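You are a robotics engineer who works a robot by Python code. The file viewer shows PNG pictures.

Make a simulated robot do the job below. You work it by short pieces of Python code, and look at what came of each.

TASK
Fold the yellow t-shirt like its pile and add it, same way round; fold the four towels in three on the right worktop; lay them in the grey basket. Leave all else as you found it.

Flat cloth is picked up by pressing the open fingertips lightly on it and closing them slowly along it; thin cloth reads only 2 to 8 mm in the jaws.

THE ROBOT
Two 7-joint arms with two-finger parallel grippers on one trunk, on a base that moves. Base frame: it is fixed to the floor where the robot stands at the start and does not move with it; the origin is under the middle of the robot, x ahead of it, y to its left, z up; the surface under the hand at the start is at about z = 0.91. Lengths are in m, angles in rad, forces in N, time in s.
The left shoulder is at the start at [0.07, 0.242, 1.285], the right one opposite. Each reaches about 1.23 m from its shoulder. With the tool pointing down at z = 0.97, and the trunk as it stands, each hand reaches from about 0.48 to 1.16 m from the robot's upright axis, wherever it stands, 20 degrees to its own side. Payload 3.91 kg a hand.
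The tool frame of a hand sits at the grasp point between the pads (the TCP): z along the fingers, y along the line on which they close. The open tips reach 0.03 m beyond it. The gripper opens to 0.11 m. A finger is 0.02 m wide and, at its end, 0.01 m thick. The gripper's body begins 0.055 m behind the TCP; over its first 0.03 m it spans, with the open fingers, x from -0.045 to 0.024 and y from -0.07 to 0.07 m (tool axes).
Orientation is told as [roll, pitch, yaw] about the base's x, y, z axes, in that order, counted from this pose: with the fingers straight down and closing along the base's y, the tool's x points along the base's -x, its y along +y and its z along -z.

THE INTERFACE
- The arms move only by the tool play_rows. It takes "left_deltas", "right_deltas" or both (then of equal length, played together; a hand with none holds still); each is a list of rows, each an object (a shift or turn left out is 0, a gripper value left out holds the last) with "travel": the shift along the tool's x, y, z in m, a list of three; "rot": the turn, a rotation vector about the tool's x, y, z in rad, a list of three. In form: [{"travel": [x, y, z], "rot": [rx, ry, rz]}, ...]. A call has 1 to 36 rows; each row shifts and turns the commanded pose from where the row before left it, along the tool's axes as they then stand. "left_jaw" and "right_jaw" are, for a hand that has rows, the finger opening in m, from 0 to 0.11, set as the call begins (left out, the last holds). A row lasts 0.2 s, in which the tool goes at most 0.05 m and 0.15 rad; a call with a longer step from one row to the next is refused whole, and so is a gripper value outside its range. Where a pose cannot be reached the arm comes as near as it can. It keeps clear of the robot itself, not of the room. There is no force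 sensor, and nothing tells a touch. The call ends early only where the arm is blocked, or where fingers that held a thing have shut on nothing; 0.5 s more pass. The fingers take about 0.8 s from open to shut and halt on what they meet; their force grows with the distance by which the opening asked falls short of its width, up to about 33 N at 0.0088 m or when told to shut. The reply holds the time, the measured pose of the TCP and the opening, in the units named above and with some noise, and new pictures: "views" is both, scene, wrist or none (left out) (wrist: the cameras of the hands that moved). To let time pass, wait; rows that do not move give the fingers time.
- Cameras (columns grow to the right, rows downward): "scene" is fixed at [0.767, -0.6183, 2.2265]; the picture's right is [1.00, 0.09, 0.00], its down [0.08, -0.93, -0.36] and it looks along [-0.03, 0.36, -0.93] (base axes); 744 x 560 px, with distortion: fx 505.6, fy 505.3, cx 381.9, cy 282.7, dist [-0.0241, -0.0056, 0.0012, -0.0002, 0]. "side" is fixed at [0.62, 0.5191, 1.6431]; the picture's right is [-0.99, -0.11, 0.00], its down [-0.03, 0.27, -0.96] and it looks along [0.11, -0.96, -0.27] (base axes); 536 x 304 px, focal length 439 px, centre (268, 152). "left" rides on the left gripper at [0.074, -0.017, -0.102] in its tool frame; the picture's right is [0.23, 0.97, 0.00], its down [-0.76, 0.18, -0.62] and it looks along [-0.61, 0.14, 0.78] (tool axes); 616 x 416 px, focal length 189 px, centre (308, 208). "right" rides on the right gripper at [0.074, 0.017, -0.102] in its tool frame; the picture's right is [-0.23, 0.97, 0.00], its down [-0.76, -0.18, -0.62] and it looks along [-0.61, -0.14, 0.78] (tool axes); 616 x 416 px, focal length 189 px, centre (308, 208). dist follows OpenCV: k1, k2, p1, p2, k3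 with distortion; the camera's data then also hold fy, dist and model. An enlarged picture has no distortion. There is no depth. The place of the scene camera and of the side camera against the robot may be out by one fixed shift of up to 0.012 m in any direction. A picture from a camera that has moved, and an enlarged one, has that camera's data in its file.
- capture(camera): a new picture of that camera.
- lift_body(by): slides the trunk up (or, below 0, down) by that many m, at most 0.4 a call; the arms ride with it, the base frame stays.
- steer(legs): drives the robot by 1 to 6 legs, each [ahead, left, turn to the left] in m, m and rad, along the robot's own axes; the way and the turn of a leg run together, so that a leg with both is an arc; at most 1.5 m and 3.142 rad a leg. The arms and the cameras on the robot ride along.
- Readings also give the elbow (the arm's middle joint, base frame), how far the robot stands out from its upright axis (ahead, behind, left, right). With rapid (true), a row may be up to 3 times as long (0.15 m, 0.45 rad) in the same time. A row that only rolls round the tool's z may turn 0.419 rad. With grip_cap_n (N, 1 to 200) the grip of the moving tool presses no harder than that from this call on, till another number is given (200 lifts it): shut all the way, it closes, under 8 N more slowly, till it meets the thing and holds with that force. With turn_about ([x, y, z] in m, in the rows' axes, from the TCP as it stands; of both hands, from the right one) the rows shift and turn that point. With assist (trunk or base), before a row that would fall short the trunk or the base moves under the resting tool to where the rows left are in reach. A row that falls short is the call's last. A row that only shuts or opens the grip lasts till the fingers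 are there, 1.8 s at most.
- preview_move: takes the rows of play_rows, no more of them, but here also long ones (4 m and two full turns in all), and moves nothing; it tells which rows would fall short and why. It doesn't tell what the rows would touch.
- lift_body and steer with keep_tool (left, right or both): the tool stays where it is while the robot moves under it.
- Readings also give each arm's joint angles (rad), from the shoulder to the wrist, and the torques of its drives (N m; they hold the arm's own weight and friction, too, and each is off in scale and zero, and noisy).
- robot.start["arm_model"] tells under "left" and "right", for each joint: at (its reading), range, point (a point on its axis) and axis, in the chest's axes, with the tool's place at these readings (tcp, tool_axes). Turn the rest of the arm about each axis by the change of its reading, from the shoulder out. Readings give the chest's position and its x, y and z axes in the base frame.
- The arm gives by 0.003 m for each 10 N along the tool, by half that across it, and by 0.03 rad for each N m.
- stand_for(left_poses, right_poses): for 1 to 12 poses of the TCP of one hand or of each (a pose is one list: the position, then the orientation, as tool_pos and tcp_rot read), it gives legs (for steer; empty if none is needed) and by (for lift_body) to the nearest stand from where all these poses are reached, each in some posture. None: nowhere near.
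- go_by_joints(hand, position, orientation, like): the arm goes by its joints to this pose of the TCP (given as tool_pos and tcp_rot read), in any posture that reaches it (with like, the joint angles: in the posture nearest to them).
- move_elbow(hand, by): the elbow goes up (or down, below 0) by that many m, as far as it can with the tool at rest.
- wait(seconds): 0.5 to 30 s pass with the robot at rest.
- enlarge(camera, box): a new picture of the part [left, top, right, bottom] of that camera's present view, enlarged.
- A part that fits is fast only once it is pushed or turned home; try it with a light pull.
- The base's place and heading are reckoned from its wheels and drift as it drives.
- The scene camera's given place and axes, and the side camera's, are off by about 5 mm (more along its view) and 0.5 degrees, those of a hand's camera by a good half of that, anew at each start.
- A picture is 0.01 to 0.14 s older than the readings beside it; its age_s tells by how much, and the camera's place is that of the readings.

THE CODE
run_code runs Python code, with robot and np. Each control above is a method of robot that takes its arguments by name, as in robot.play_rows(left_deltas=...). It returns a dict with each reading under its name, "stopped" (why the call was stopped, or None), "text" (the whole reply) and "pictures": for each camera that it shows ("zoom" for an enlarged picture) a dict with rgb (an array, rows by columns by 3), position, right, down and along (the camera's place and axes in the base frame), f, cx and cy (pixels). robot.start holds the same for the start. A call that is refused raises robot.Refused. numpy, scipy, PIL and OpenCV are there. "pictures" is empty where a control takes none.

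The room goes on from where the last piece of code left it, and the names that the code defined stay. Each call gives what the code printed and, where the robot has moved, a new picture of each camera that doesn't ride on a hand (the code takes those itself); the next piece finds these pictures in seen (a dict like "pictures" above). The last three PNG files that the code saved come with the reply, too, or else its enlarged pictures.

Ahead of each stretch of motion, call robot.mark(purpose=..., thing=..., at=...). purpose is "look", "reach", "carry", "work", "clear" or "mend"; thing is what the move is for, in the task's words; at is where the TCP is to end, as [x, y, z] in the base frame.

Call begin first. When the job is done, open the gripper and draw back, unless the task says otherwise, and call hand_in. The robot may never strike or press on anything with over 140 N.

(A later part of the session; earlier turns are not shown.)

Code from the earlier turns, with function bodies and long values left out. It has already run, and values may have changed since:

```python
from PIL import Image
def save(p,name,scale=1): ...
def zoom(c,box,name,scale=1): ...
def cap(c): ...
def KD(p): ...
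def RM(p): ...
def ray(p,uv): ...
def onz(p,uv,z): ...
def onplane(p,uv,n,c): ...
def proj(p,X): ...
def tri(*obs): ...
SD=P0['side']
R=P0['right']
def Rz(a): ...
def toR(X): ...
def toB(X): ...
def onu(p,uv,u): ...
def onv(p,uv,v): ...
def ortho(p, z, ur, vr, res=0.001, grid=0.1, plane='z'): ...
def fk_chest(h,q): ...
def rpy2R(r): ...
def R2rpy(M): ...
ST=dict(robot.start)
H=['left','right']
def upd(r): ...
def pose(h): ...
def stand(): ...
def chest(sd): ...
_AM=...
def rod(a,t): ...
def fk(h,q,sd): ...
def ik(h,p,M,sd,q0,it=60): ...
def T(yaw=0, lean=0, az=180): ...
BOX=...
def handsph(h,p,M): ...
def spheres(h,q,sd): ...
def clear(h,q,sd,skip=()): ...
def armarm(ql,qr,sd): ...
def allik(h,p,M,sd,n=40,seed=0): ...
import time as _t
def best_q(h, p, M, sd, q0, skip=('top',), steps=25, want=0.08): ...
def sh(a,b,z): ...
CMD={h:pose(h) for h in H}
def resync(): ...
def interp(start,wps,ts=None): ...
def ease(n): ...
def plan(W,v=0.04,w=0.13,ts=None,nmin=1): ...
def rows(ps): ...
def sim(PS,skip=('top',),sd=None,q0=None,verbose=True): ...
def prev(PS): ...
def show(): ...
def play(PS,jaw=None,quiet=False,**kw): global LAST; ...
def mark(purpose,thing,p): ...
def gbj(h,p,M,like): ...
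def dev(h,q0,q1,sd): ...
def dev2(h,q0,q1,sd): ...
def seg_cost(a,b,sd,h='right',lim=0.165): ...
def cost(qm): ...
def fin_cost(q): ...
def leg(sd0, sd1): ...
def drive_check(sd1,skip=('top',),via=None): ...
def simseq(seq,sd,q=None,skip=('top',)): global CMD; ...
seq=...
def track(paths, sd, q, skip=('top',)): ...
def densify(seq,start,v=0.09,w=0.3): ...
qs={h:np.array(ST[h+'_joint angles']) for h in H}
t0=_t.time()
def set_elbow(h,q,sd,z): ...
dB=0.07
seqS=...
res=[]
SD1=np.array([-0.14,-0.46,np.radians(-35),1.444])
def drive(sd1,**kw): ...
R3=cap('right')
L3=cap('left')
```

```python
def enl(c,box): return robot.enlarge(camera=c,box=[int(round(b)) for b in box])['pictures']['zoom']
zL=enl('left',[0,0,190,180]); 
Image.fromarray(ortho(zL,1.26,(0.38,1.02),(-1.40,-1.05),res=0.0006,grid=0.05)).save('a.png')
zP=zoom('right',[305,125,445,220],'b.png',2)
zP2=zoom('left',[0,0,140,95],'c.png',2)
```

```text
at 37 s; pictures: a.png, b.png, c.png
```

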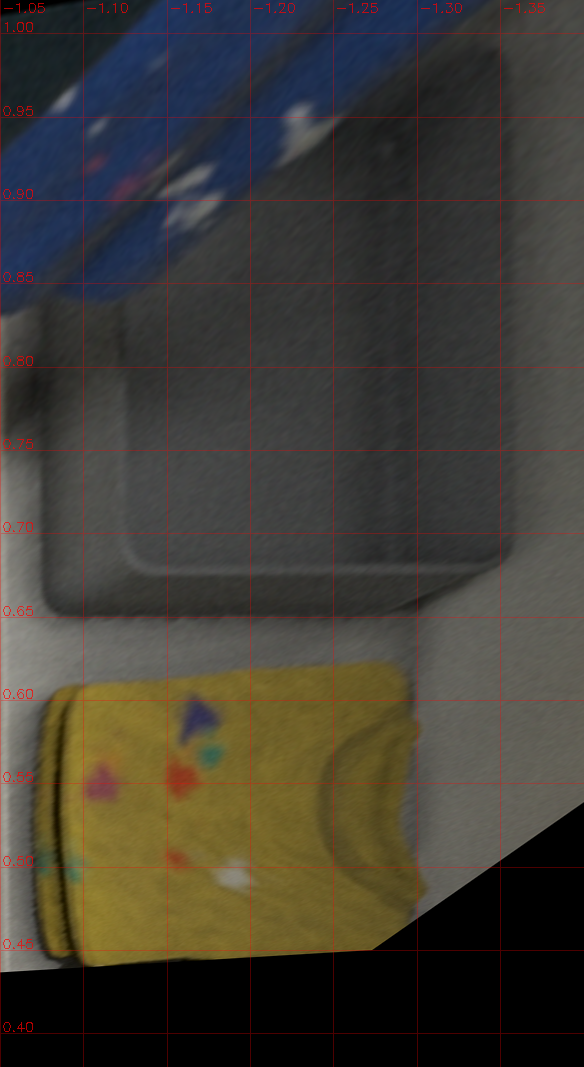

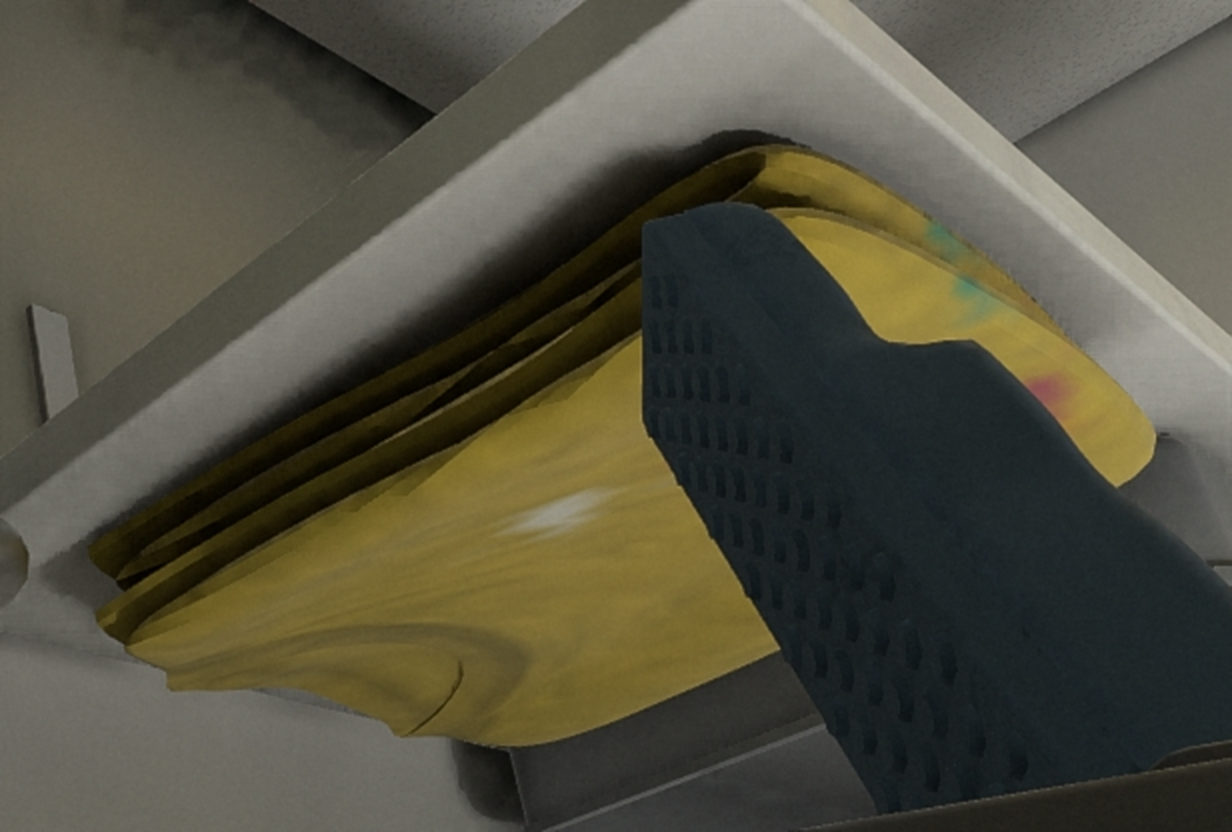

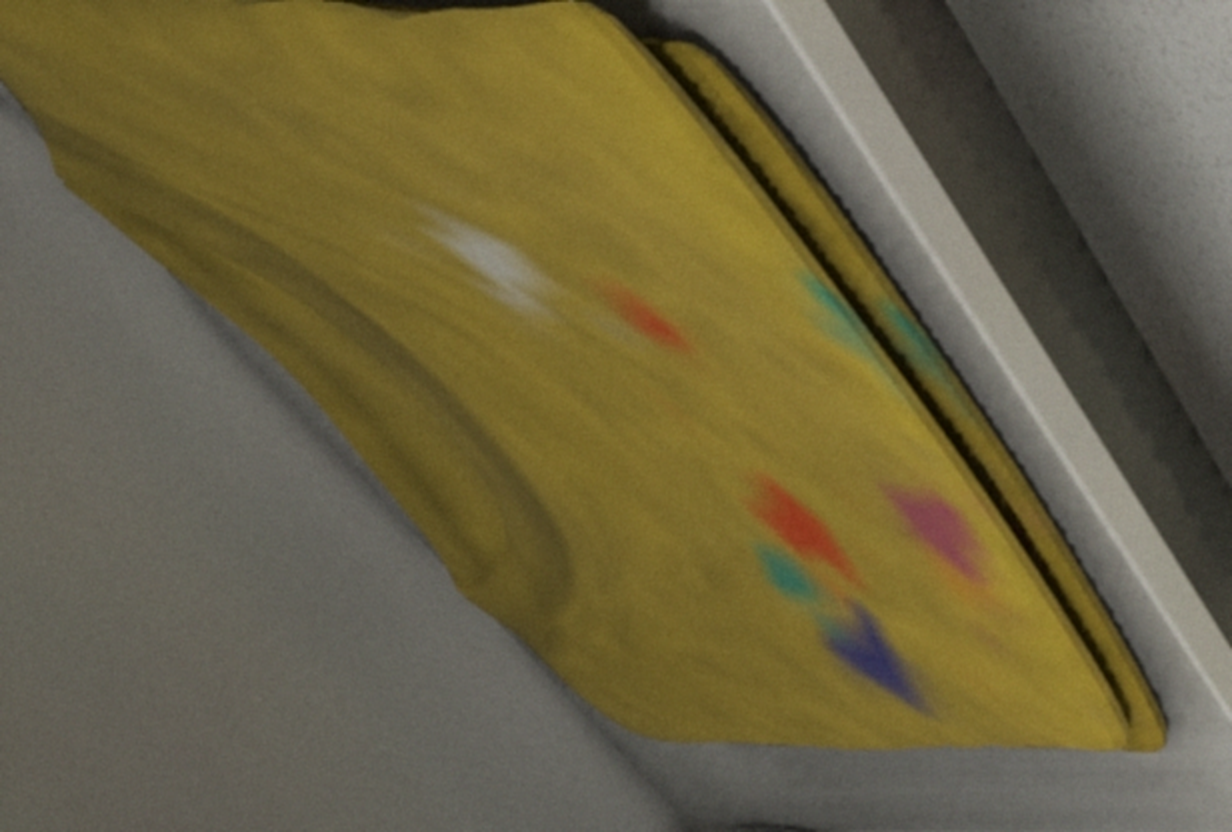

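```python
def tr2(*obs):
    X,e=tri(*obs); return toR(X),e
for n,a,b in [('white',(562,512),(490,265)),('teal',(975,293),(835,310)),('neck far',(405,735),(462,590)),('neck near',(170,688),(60,180)),('scoop',(500,650),(420,340))]:
    print(n,tr2((zP,(a[0]/2,a[1]/2)),(zP2,(b[0]/2,b[1]/2))))
print('shelf corner',tr2((R3,(777/2,229/2)),(SD,(605/2,318/2))),toR(onz(R3,(777/2,229/2),1.198)))
print('counter corner',toR(onz(R3,(565/2,182/2),0.91)))
print('sleeveR low',tr2((R3,(857/2,154/2)),(L3,(422/2,157/2))),'tip',tr2((R3,(856/2,206/2)),(L3,(423/2,198/2))),'spot',tr2((R3,(812/2,145/2)),(L3,(393/2,117/2))))
print('green tl',tr2((R3,(567/2,375/2)),(R,(217/2,407/2))),'gbl',tr2((R3,(566/2,222/2)),(R,(311/2,347/2))),'gbr',tr2((R3,(284/2,88/2)),(R,(158/2,220/2))))
zL=enl('left',[160,0,340,130])
Image.fromarray(ortho(zL,0.91,(0.3,1.05),(-1.4,-0.45))).save('a.png')
```

```text
white (array([ 0.4992, -1.2085,  1.2498]), [0.0018, 0.0018])
teal (array([ 0.5034, -1.1132,  1.2468]), [0.0029, 0.0029])
neck far (array([ 0.5897, -1.3278,  1.245 ]), [0.0023, 0.0023])
neck near (array([ 0.4912, -1.3341,  1.2444]), [0.0023, 0.0023])
scoop (array([ 0.5146, -1.2399,  1.2645]), [0.0061, 0.0061])
shelf corner (array([ 0.4096, -1.1032,  1.2084]), [0.0045, 0.0045]) [ 0.4274 -1.1092  1.198 ]
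counter corner [ 0.3936 -1.3353  0.91  ]
sleeveR low (array([ 0.7389, -1.0604,  0.894 ]), [0.0003, 0.0003]) tip (array([ 0.8331, -1.0963,  0.897 ]), [0.0026, 0.0026]) spot (array([ 0.6681, -1.0958,  0.8912]), [0.0004, 0.0004])
green tl (array([ 0.3243, -1.2653,  1.2798]), [0.0019, 0.0019]) gbl (array([ 0.334 , -1.2602,  1.1038]), [0.0012, 0.0012]) gbr (array([ 0.1154, -1.2656,  1.1116]), [0.004, 0.004])
at 37 s; pictures: a.png
```

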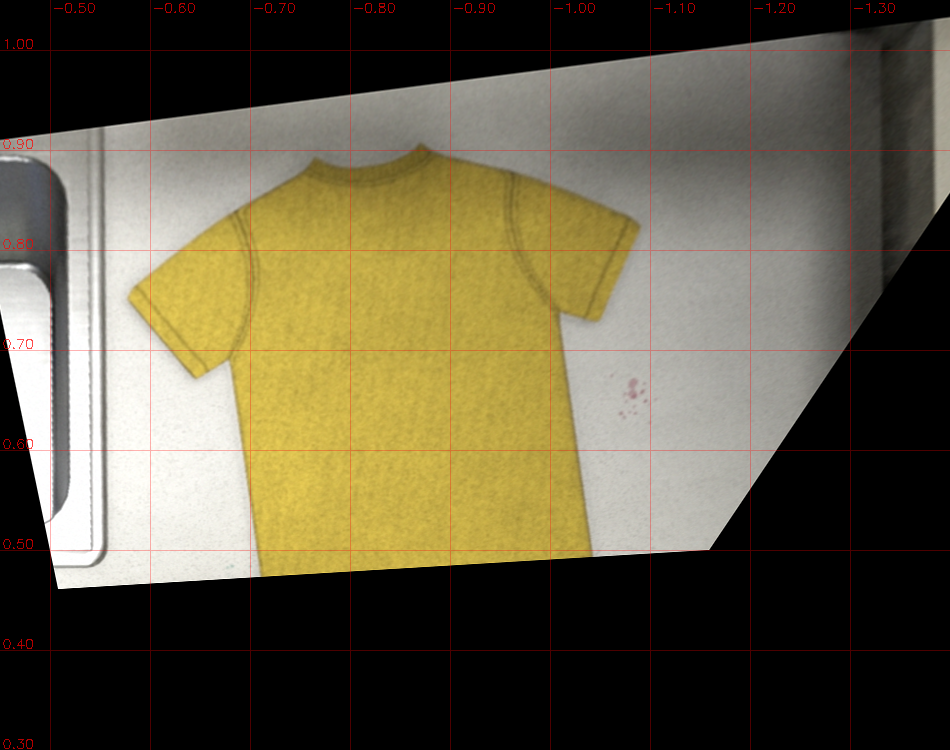

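```python
BOX0={k:(np.array(v[0],float),np.array(v[1],float)) for k,v in BOX.items()}
def setoff(du,dv):
    global OFF; OFF=np.array([du,dv,0.])
    for k,(lo,hi) in BOX0.items(): BOX[k]=(lo+OFF,hi+OFF)
BOX0['green']=(np.array([0.09,-1.32,1.07]),np.array([0.335,-1.275,1.275]))
BOX0['pile']=(np.array([0.435,-1.35,1.22]),np.array([0.615,-1.125,1.258]))
setoff(0.008,0.012)
W={'left':[([0.46,-0.58,1.40],T(15,20)),([0.54,-0.62,1.12],T(28,12))],'right':[([0.33,-0.93,1.27],T(-18,20)),([0.45,-0.74,1.05],T(8))]}
PS=plan(W,v=0.048); q=sim(PS); prev(PS)
ql=set_elbow('left',q['left'],stand(),1.2); print(ql,fk('left',ql,stand())[2][3],sorted(clear('left',ql,stand()).items(),key=lambda x:x[1])[:3])
```

```text
sim left n 16 err 0.000 [ 1.95  0.8  -2.33  2.17 -1.84  1.1  -0.66] elb [ 0.6  -0.2   1.57] [('white', (0.057, 16)), ('rail', (0.075, 16)), ('brkL', (0.085, 16))]
 sim right n 16 err 0.000 [ 1.3   0.38 -1.65  1.86  1.27 -1.47  0.77] elb [ 0.12 -1.11  1.3 ] [('wallR', (0.04, 5)), ('grail', (0.061, 12)), ('green', (0.065, 13))]
 arms -0.002
 preview: every row is in reach
[ 0.8111  0.8634 -0.9564  2.1666 -2.1908  1.8355 -1.006 ] [ 0.5303 -0.1317  1.1999] [('jug', np.float64(0.11026495029795838)), ('rail2', np.float64(0.12672656193168272)), ('tap', np.float64(0.15461776101759023))]
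at 37 s; pictures: scene, side
```

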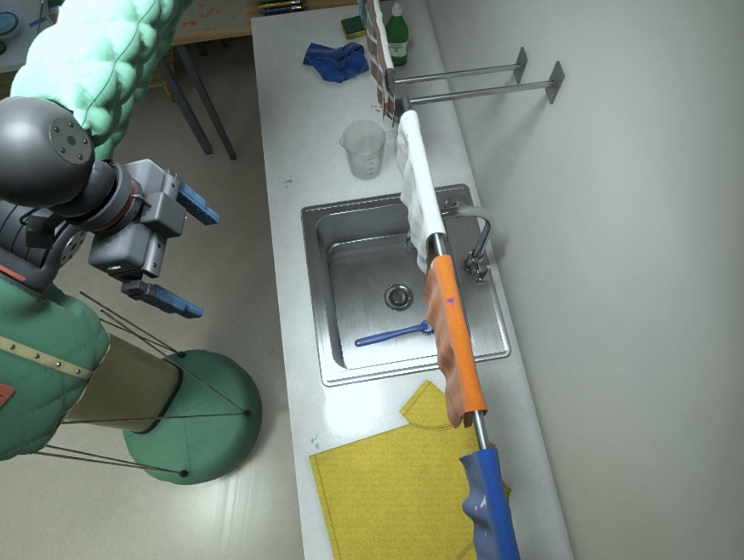

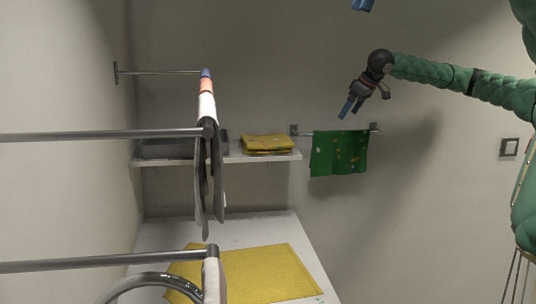

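```python
W={'left':[([0.48,-0.57,1.38],T(15,20)),([0.63,-0.61,1.08],T(30,10))],'right':[([0.33,-0.95,1.27],T(-18,20)),([0.44,-0.77,1.05],T(8))]}
PS=plan(W,v=0.048); q=sim(PS); prev(PS)
cl=[]
for z in np.arange(1.55,1.19,-0.05):
    ql=set_elbow('left',q['left'],stand(),z); c=clear('left',ql,stand()); k=min(c,key=c.get); cl.append(c[k]); print(fk('left',ql,stand())[2][3].round(2),k,round(c[k],3))
if min(cl)>0.025:
    mark('reach','yellow t-shirt',W['left'][-1][0]); play(PS,jaw=0.04)
    upd(robot.move_elbow(hand='left',by=float(1.21-ST['left_elbow'][2]))); show()
    R4=cap('right');L4=cap('left'); save(R4,'a.png',2); save(L4,'b.png',2)
```

```text
sim left n 16 err 0.000 [ 1.88  0.84 -2.34  1.97 -1.79  1.03 -0.85] elb [ 0.6  -0.19  1.54] [('white', (0.049, 16)), ('orange', (0.059, 16)), ('rail', (0.068, 16))]
 sim right n 16 err 0.000 [ 1.3   0.43 -1.65  1.88  1.27 -1.46  0.74] elb [ 0.1  -1.13  1.3 ] [('wallR', (0.04, 6)), ('grail', (0.056, 13)), ('green', (0.062, 14))]
 arms 0.072
 preview: every row is in reach
[ 0.6  -0.2   1.55] white 0.05
[ 0.6  -0.17  1.5 ] white 0.049
[ 0.6  -0.14  1.45] white 0.053
[ 0.59 -0.13  1.4 ] white 0.059
[ 0.58 -0.12  1.35] white 0.068
[ 0.56 -0.11  1.3 ] white 0.087
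[ 0.55 -0.11  1.25] orange 0.089
[ 0.53 -0.12  1.2 ] orange 0.089
  left [ 0.6328 -0.6077  1.079 ] d [ 2.8  2.3 -1. ] rot err 0.004 w 0.0399 q [ 1.78  0.9  -2.19  1.98 -1.83  1.12 -0.88] elb [ 0.58 -0.16  1.5 ]
  right [ 0.4415 -0.7692  1.0495] d [ 1.5  0.8 -0.5] rot err 0.005 w 0.0399 q [ 1.3   0.43 -1.64  1.88  1.26 -1.47  0.74] elb [ 0.09 -1.12  1.31]
  stand [-0.1302 -0.4515 -0.5993  1.4444] t 41.0 stopped None
  left [ 0.6326 -0.6083  1.0795] d [ 2.6  1.7 -0.5] rot err 0.005 w 0.0399 q [ 0.83  0.9  -0.97  1.97 -2.16  1.7  -1.14] elb [ 0.52 -0.11  1.22]
  right [ 0.4414 -0.7691  1.0498] d [ 1.4  0.9 -0.2] rot err 0.005 w 0.0399 q [ 1.3   0.43 -1.65  1.88  1.27 -1.47  0.75] elb [ 0.09 -1.13  1.31]
  stand [-0.1302 -0.4515 -0.5993  1.4448] t 44.1 stopped None
at 44 s; pictures: scene, side, a.png, b.png
```

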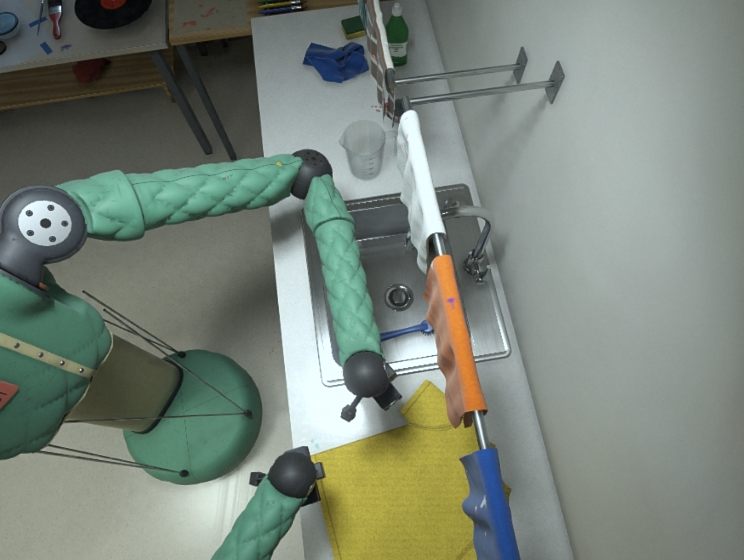

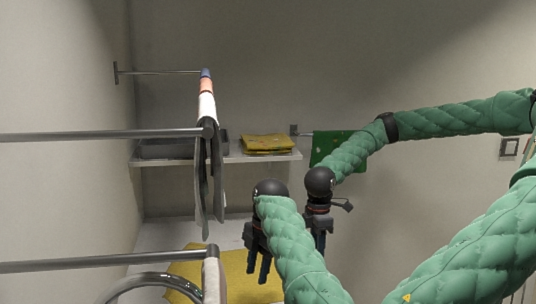

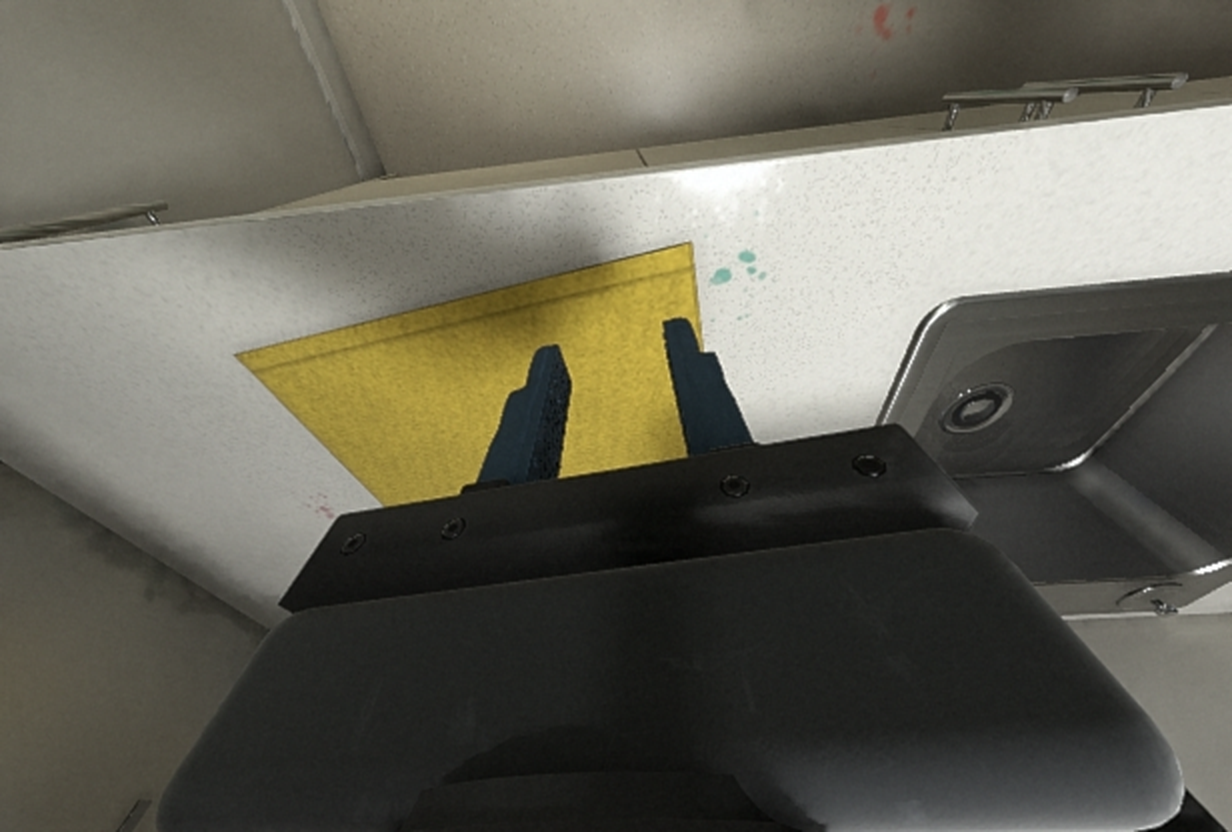

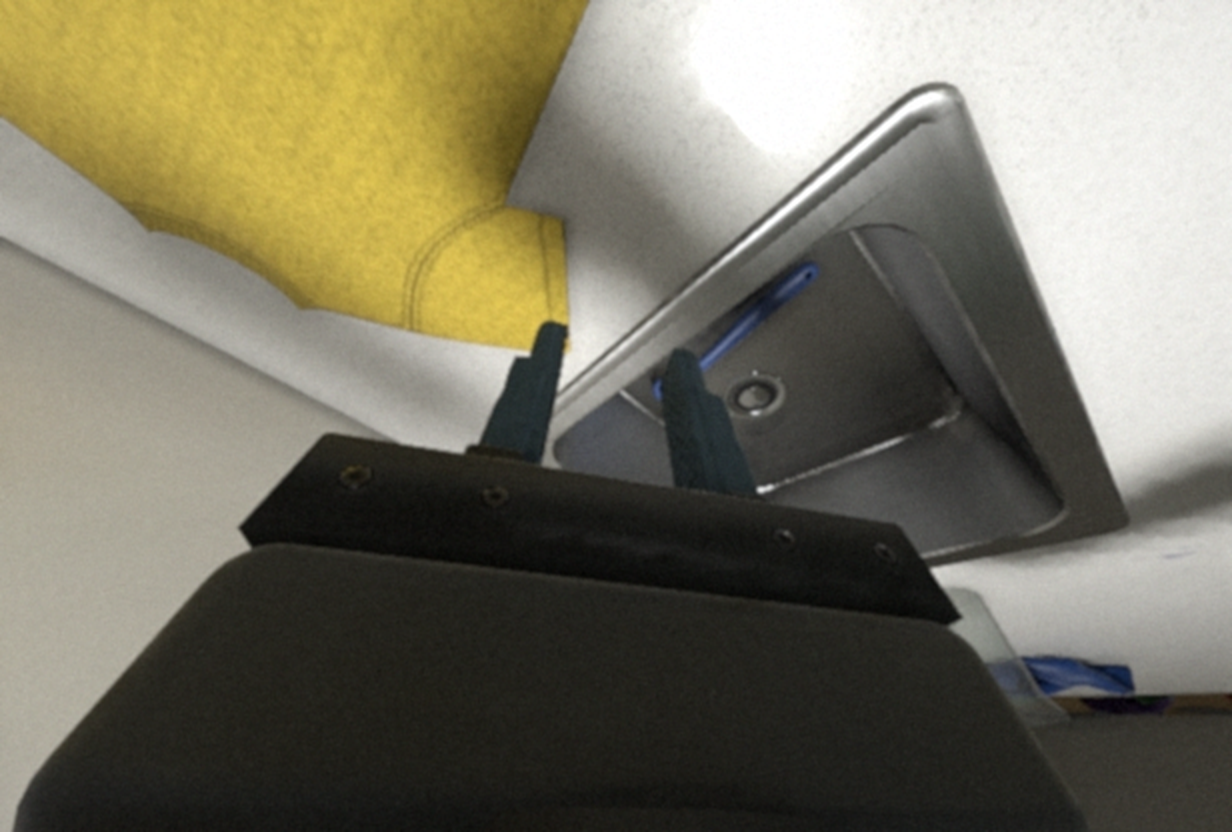

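```python
print('cuff low',tr2((L4,(565/2,220/2)),(L3,(605/2,146/2))),toR(onz(L4,(565/2,220/2),0.91)))
print('armpit',tr2((L4,(505/2,205/2)),(L3,(586/2,155/2))),toR(onz(L4,(505/2,205/2),0.91)))
print('cuff up',toR(onz(L4,(570/2,350/2),0.91)))
print('neck',toR(onz(L4,(301/2,309/2),0.91)),toR(onz(L4,(149/2,231/2),0.91)))
print('hemR',tr2((R4,(235/2,354/2)),(R3,(776/2,15/2))),toR(onz(R4,(235/2,354/2),0.91)))
print('hemL',toR(onz(R4,(691/2,242/2),0.91)))
print('spot',tr2((R4,(322/2,508/2)),(R3,(812/2,145/2))))
print('sink corner',tr2((R4,(940/2,303/2)),(L4,(942/2,84/2))))
print('front edge',toR(onz(R4,(300/2,211/2),0.91)),toR(onz(R4,(1100/2,124/2),0.91)))
# finger check: where the tips should appear
for h,P_ in(('left',L4),('right',R4)):
    p,M=pose(h); print(h,[proj(P_,toB(p+M@np.array([0.01,s*0.02,0.03])))[0]*2 for s in(-1,1)])
zL=enl('left',[230,80,380,230]); zR=enl('right',[240,100,390,230])
save(zL,'a.png',2);save(zR,'b.png',2)
```

```text
cuff low (array([ 0.6782, -0.6446,  0.892 ]), [0.0019, 0.0019]) [ 0.6687 -0.6455  0.91  ]
armpit (array([ 0.6884, -0.6798,  0.9163]), [0.002, 0.002]) [ 0.6895 -0.6792  0.91  ]
cuff up [ 0.7491 -0.5792  0.91  ]
neck [ 0.8901 -0.766   0.91  ] [ 0.9045 -0.8705  0.91  ]
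hemR (array([ 0.4786, -1.0531,  0.9096]), [0.0008, 0.0008]) [ 0.4775 -1.0521  0.91  ]
hemL [ 0.4304 -0.7249  0.91  ]
spot (array([ 0.6547, -1.0942,  0.9073]), [0.0008, 0.0008])
sink corner (array([ 0.4865, -0.55  ,  0.9017]), [0.0025, 0.0025])
front edge [ 0.3937 -0.9483  0.91  ] [ 0.3926 -0.5208  0.91  ]
left [array([564.9531, 322.9415]), array([668.1907, 344.9426])]
right [array([563.9642, 344.2866]), array([665.9634, 322.2787])]
at 44 s; pictures: a.png, b.png
```

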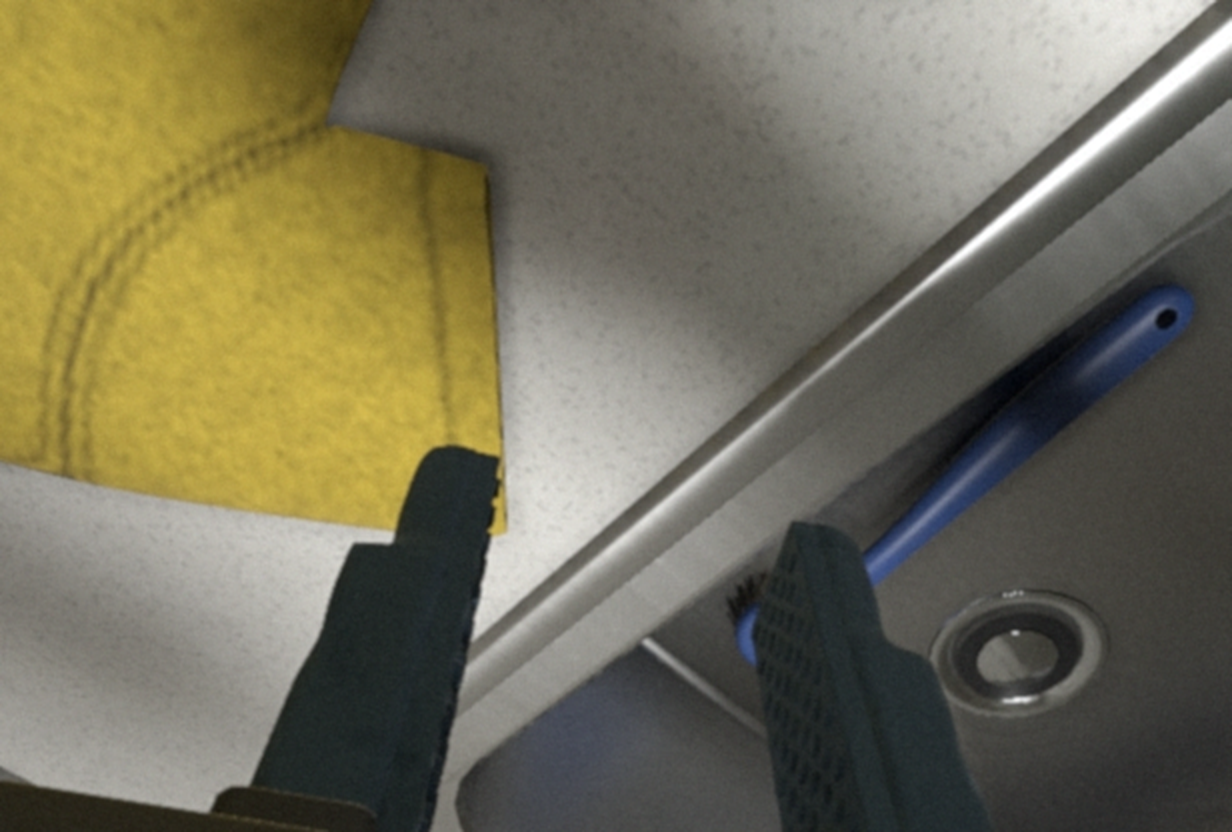

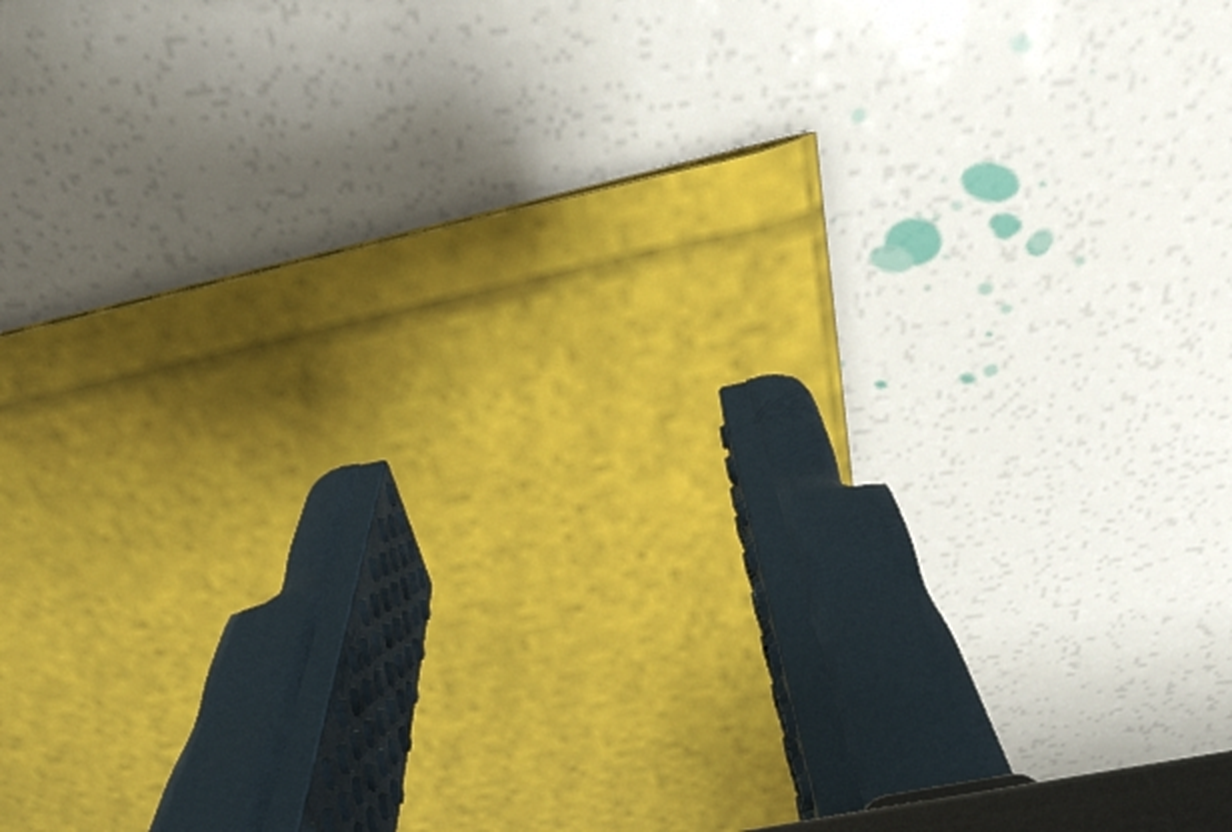

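```python
O=np.array([0.454,-0.8885,0.91]); ya=np.radians(8.2); A_=np.array([np.cos(ya),np.sin(ya),0]);B_=np.array([-np.sin(ya),np.cos(ya),0])
gl=np.array([0.7505,-0.609,0.91]); gr=sh(0.02,0.1405,0)
W={'left':[(gl+[-0.01,0,0.075],T(39.5)),(gl+[0,0,0.037],T(39.5))],'right':[(gr+[0,0,0.075],T(8.2)),(gr+[0,0,0.037],T(8.2))]}
PS=plan(W,v=0.04); q=sim(PS); mark('reach','yellow t-shirt',gl+[0,0,0.03]); play(PS)
def tq(): return {h:np.array(ST[h+'_joint torques']) for h in H}
def force(t0):
    out={}
    for h in H:
        p,M,pts,axs=fk(h,ST[h+'_joint angles'],stand()); J=np.cross(axs,p+0.03*M[:,2]-pts)
        out[h]=np.linalg.lstsq(J,-(tq()[h]-t0[h]),rcond=None)[0].round(1)
    return out
t0=tq()
def fing(name='a.png',hs=H,box=[228,95,388,235]):
    ims=[enl(h,box)['rgb'] for h in hs]; Image.fromarray(np.hstack(ims)).save(name)
fing('a.png')
W={'left':[(gl+[0,0,0.029],T(39.5))],'right':[(gr+[0,0,0.029],T(8.2))]}
play(plan(W,v=0.004)); print(force(t0)); fing('b.png')
```

```text
sim left n 7 err 0.000 [ 0.79  0.79 -0.97  1.52 -2.09  1.53 -1.28] elb [ 0.53 -0.16  1.17] [('tap', (0.052, 6)), ('orange', (0.066, 2)), ('white', (0.09, 2))]
 sim right n 7 err 0.000 [ 1.2   0.36 -1.72  1.75  1.17 -1.37  0.72] elb [ 0.11 -1.09  1.25] [('green', (0.077, 0)), ('grail', (0.083, 0)), ('wallR', (0.149, 0))]
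 arms 0.072
  left [ 0.753  -0.6081  0.9464] d [ 2.5  0.9 -0.6] rot err 0.003 w 0.0399 q [ 0.8   0.8  -0.98  1.52 -2.09  1.53 -1.28] elb [ 0.52 -0.16  1.18]
  right [ 0.4547 -0.7462  0.9464] d [ 1.   0.4 -0.6] rot err 0.006 w 0.0399 q [ 1.2   0.36 -1.71  1.76  1.16 -1.38  0.74] elb [ 0.1  -1.09  1.25]
  stand [-0.1302 -0.4515 -0.5993  1.4439] t 46.6 stopped None
  left [ 0.7526 -0.6079  0.9425] d [2.1 1.1 3.5] rot err 0.004 w 0.0399 q [ 0.8   0.79 -0.98  1.51 -2.09  1.52 -1.29] elb [ 0.52 -0.16  1.18]
  right [ 0.4544 -0.7458  0.9422] d [0.6 0.7 3.2] rot err 0.009 w 0.0399 q [ 1.2   0.36 -1.72  1.75  1.15 -1.37  0.73] elb [ 0.1  -1.09  1.25]
  stand [-0.1302 -0.4515 -0.5993  1.4443] t 47.5 stopped None
{'left': array([-0. ,  1.4, 10.9]), 'right': array([-1.5, -1.1, 10.1])}
at 47 s; pictures: scene, side, a.png, b.png
```

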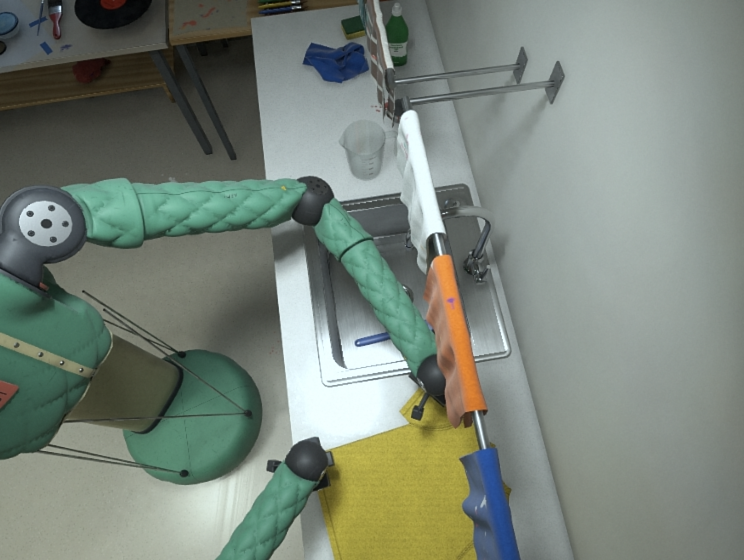

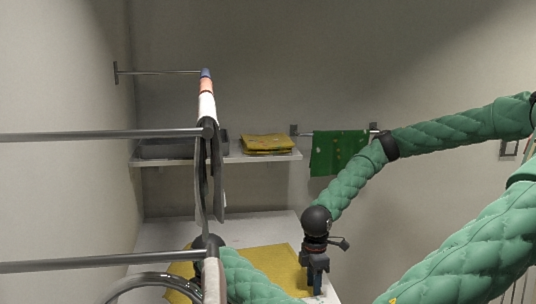

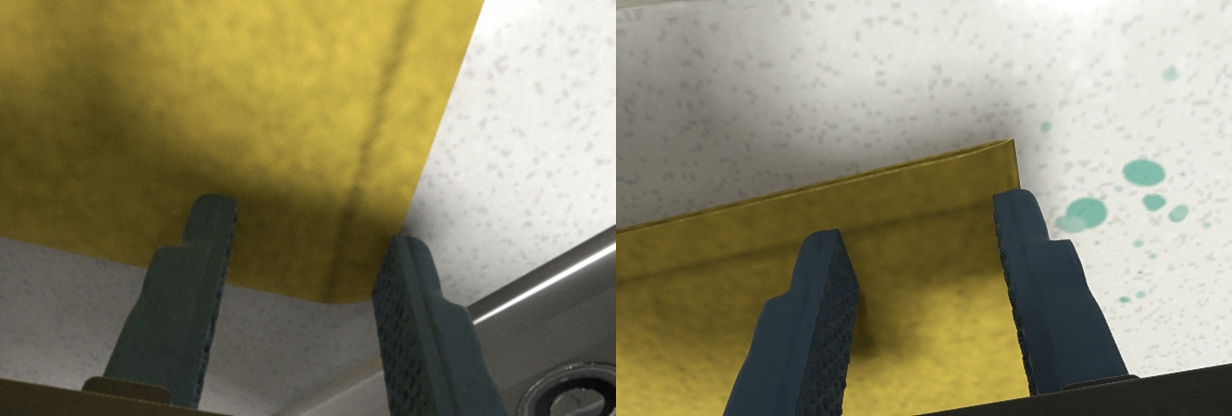

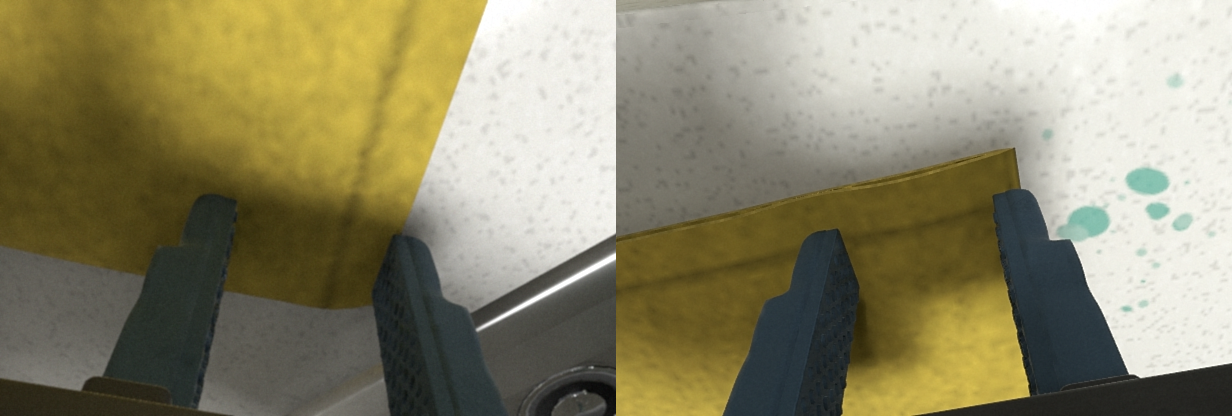

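```python
mark('work','yellow t-shirt',gl+[0,0,0.031])
W={'left':[(gl+[0,0,0.0308],T(39.5))],'right':[(gr+[0,0,0.0308],T(8.2))]}
PS={h:[CMD[h]]+W[h]*5 for h in H}
play(PS,jaw=0.0,grip_cap_n=7.5); print(force(t0)); fing('a.png')
```

```text
left [ 0.7526 -0.608   0.9425] d [2.1 1.  1.7] rot err 0.005 w 0.0229 q [ 0.8   0.79 -0.98  1.51 -2.08  1.52 -1.29] elb [ 0.52 -0.16  1.18]
  right [ 0.455  -0.7459  0.9424] d [1.2 0.7 1.6] rot err 0.006 w 0.0199 q [ 1.2   0.36 -1.71  1.75  1.16 -1.38  0.73] elb [ 0.1  -1.09  1.25]
  stand [-0.1302 -0.4516 -0.5993  1.444 ] t 48.9 stopped None
{'left': array([-0.3, -2.6,  5.5]), 'right': array([-0.7,  0.2,  5.3])}
at 49 s; pictures: scene, side, a.png
```

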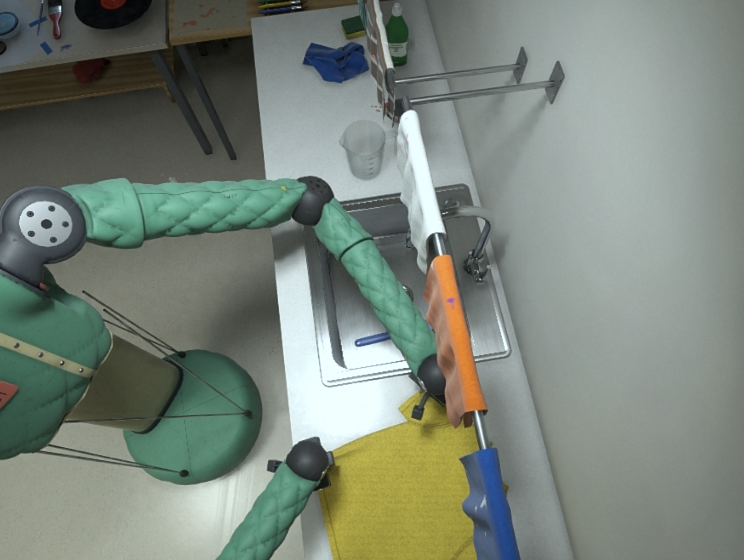

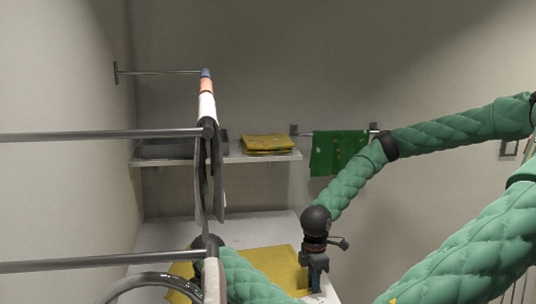

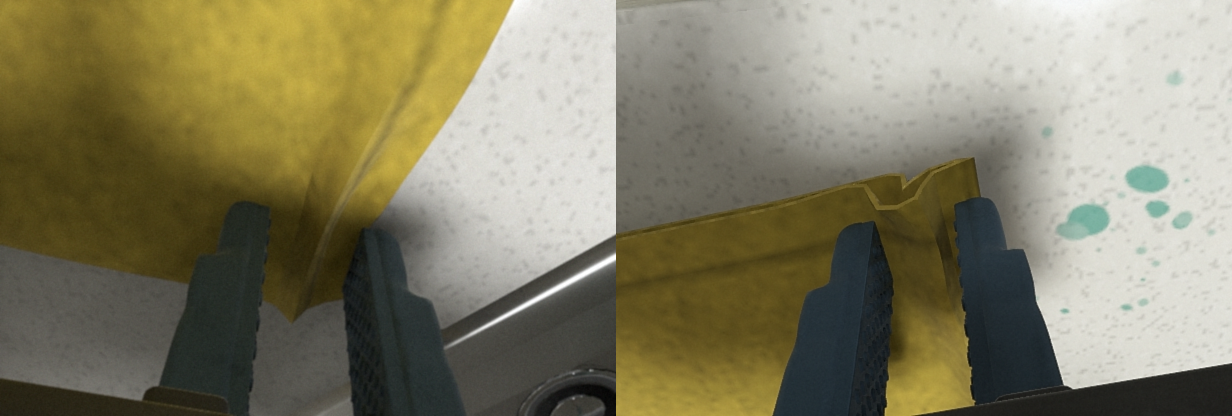

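```python
def hold(n=3,hs=H): return {h:[CMD[h]]*(n+1) for h in hs}
play(hold(3),jaw=0.0,grip_cap_n=25); print(force(t0)); fing('a.png')
L5=cap('left');R5=cap('right')
Image.fromarray(np.hstack([L5['rgb'],R5['rgb']])).save('b.png')
Image.fromarray(ortho(enl('scene',[280,330,600,560]),0.912,(0.3,1.05),(-1.15,-0.45))).save('c.png')
```

```text
left [ 0.7531 -0.608   0.9425] d [2.6 1.  1.7] rot err 0.003 w 0.0039 q [ 0.8   0.79 -0.98  1.51 -2.08  1.52 -1.29] elb [ 0.52 -0.16  1.18]
  right [ 0.4546 -0.746   0.9424] d [0.8 0.6 1.6] rot err 0.004 w 0.0034 q [ 1.2   0.36 -1.71  1.75  1.16 -1.38  0.73] elb [ 0.1  -1.09  1.25]
  stand [-0.1302 -0.4515 -0.5993  1.444 ] t 50.9 stopped None
{'left': array([-2.4, -1.3,  8.1]), 'right': array([-1.2,  0.9,  8. ])}
at 51 s; pictures: scene, side, a.png, b.png, c.png
```

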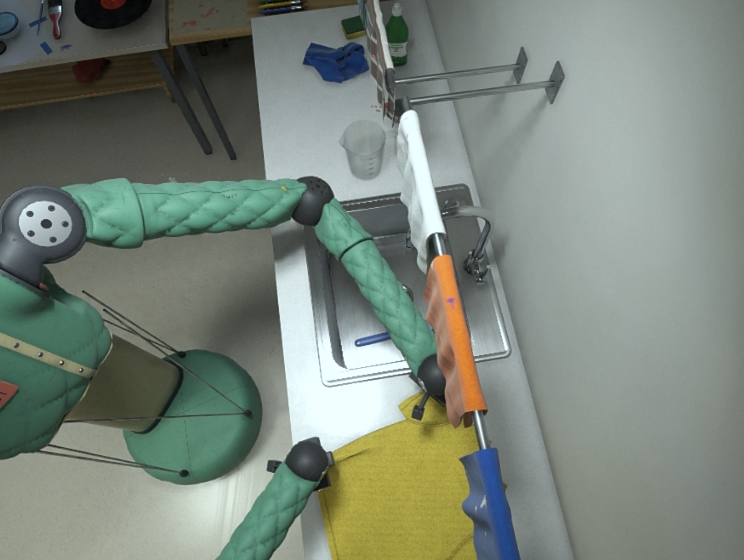

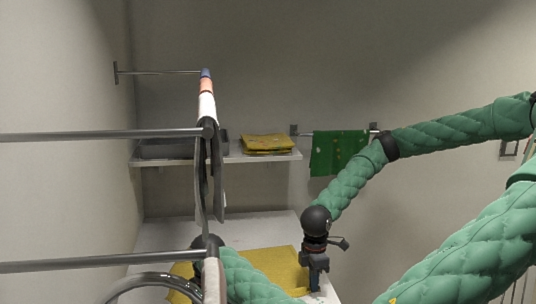

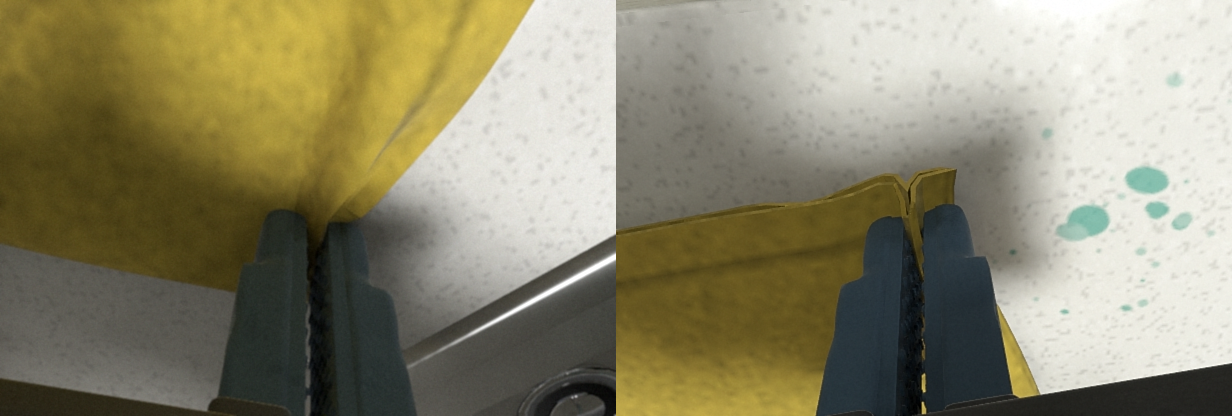

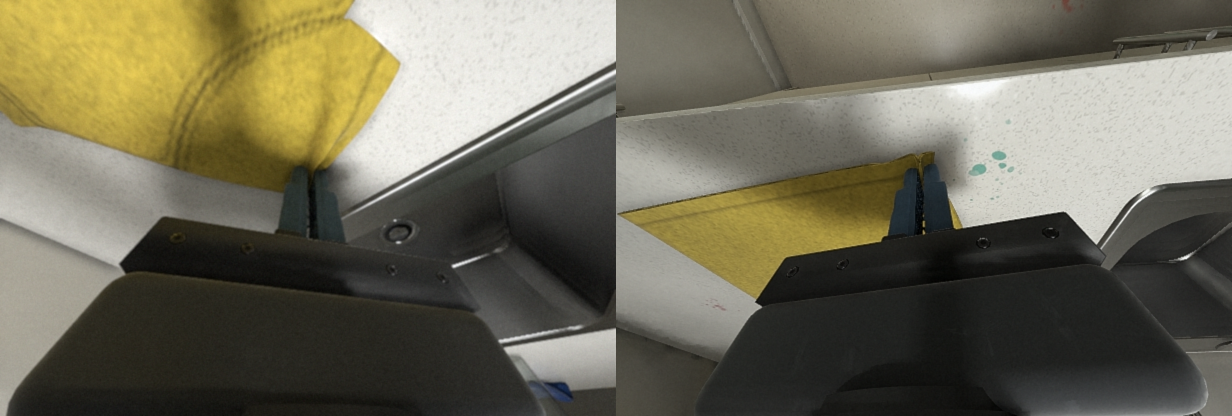

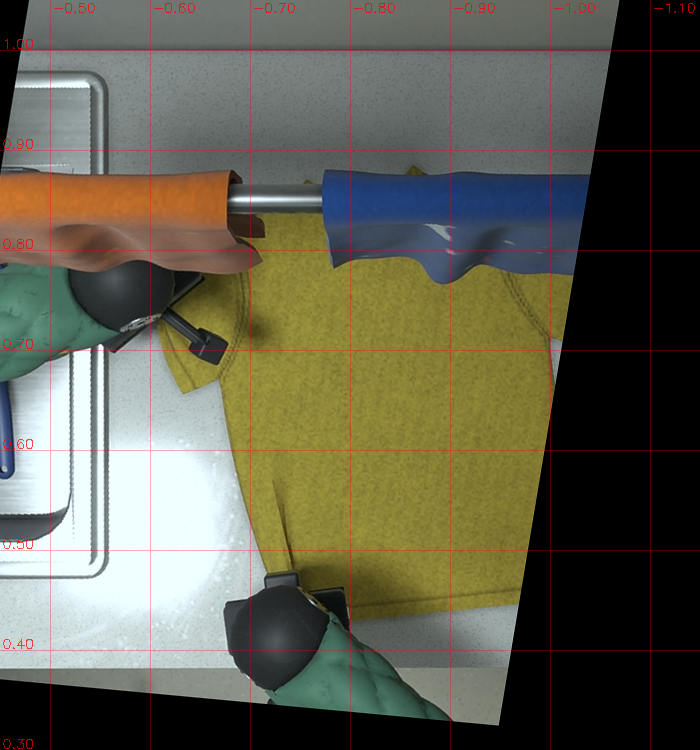

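```python
ZT=0.911; O[2]=ZT
def tip(p,M): return (np.array(p,float)-0.03*M[:,2],M)
dl=np.array([-0.002,0.007,0])   # left hand's frame offset
bf=0.154; Wl=[];Wr=[]
for th,k,s in [(18,1.0,0.0),(55,0.92,0.15),(90,0.85,0.4),(125,0.88,0.68),(155,0.93,0.9),(180,0.96,1.0)]:
    t=np.radians(th)
    yl=39.5-62.6*s
    Wl.append(tip(sh(0.338+0.002*s,bf+0.124*k*np.cos(t),max(0.124*k*np.sin(t),0.017))+dl,T(yl,38*s,yl-90)))
    Wr.append(tip(sh(0.02,bf+0.0345*k*np.cos(t),max(0.0345*k*np.sin(t)+0.003,0.012 if th<90 else 0.017)),T(8.2,48*s,-81.8)))
PS=plan({'left':Wl,'right':Wr},v=0.025,w=0.1); q=sim(PS); prev(PS)
```

```text
sim left n 24 err 0.000 [ 1.18  0.27 -1.49  0.89 -2.3   1.81 -2.3 ] elb [ 0.54 -0.48  1.24] [('tap', (0.034, 4)), ('orange', (0.063, 12)), ('white', (0.07, 10))]
 sim right n 24 err 0.000 [ 0.96  0.47 -1.39  1.51  1.88 -1.27  0.09] elb [ 0.02 -1.1   1.16] [('green', (0.093, 13)), ('grail', (0.095, 14)), ('shelf', (0.108, 24))]
 arms 0.111
 preview: every row is in reach
at 51 s; pictures: scene, side
```

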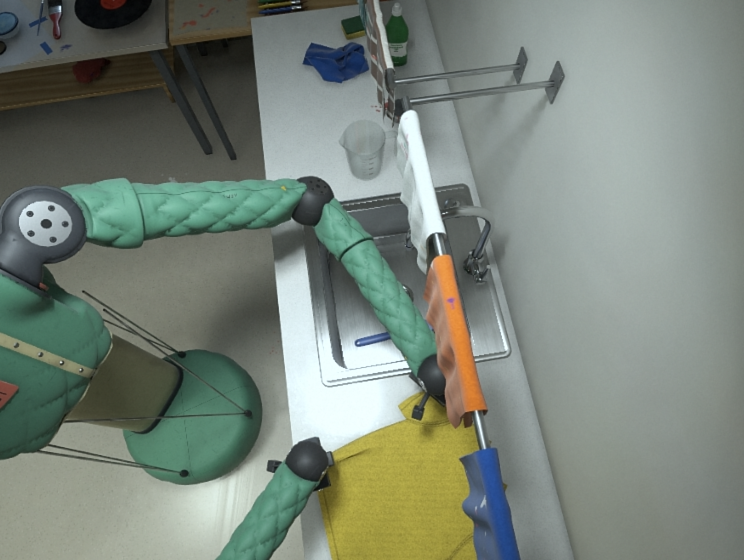

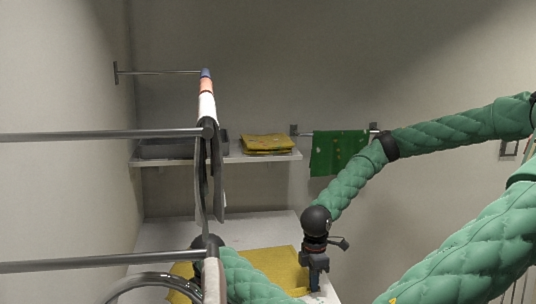

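```python
mark('work','yellow t-shirt',Wl[-1][0])
PA={h:PS[h][:13] for h in H}; PB={h:PS[h][12:] for h in H}
play(PA)
def views(sc=[280,330,600,560],sdz=[130,170,400,304]):
    global Lc,Rc
    Lc=cap('left');Rc=cap('right')
    top=np.hstack([Lc['rgb'],Rc['rgb']])
    Image.fromarray(top).resize((1540,520),Image.LANCZOS).save('a.png')
    a=enl('scene',sc)['rgb']; b=enl('side',sdz)['rgb']; b=np.array(Image.fromarray(b).resize((int(b.shape[1]*1.5),int(b.shape[0]*1.5)),Image.LANCZOS))
    im=np.zeros((max(a.shape[0],b.shape[0]),a.shape[1]+b.shape[1],3),'u1'); im[:a.shape[0],:a.shape[1]]=a; im[:b.shape[0],a.shape[1]:]=b
    Image.fromarray(im).save('b.png')
views()
```

```text
left [ 0.7696 -0.6868  1.0454] d [2.2 2.  0.1] rot err 0.004 w 0.0037 q [ 1.09  0.65 -1.17  1.35 -2.    1.84 -1.67] elb [ 0.57 -0.27  1.25]
  right [ 0.4539 -0.742   0.9713] d [ 0.7  1.1 -0.4] rot err 0.006 w 0.0034 q [ 1.13  0.43 -1.57  1.74  1.42 -1.27  0.55] elb [ 0.06 -1.11  1.23]
  stand [-0.1302 -0.4516 -0.5993  1.4446] t 53.9 stopped None
at 54 s; pictures: scene, side, a.png, b.png
```

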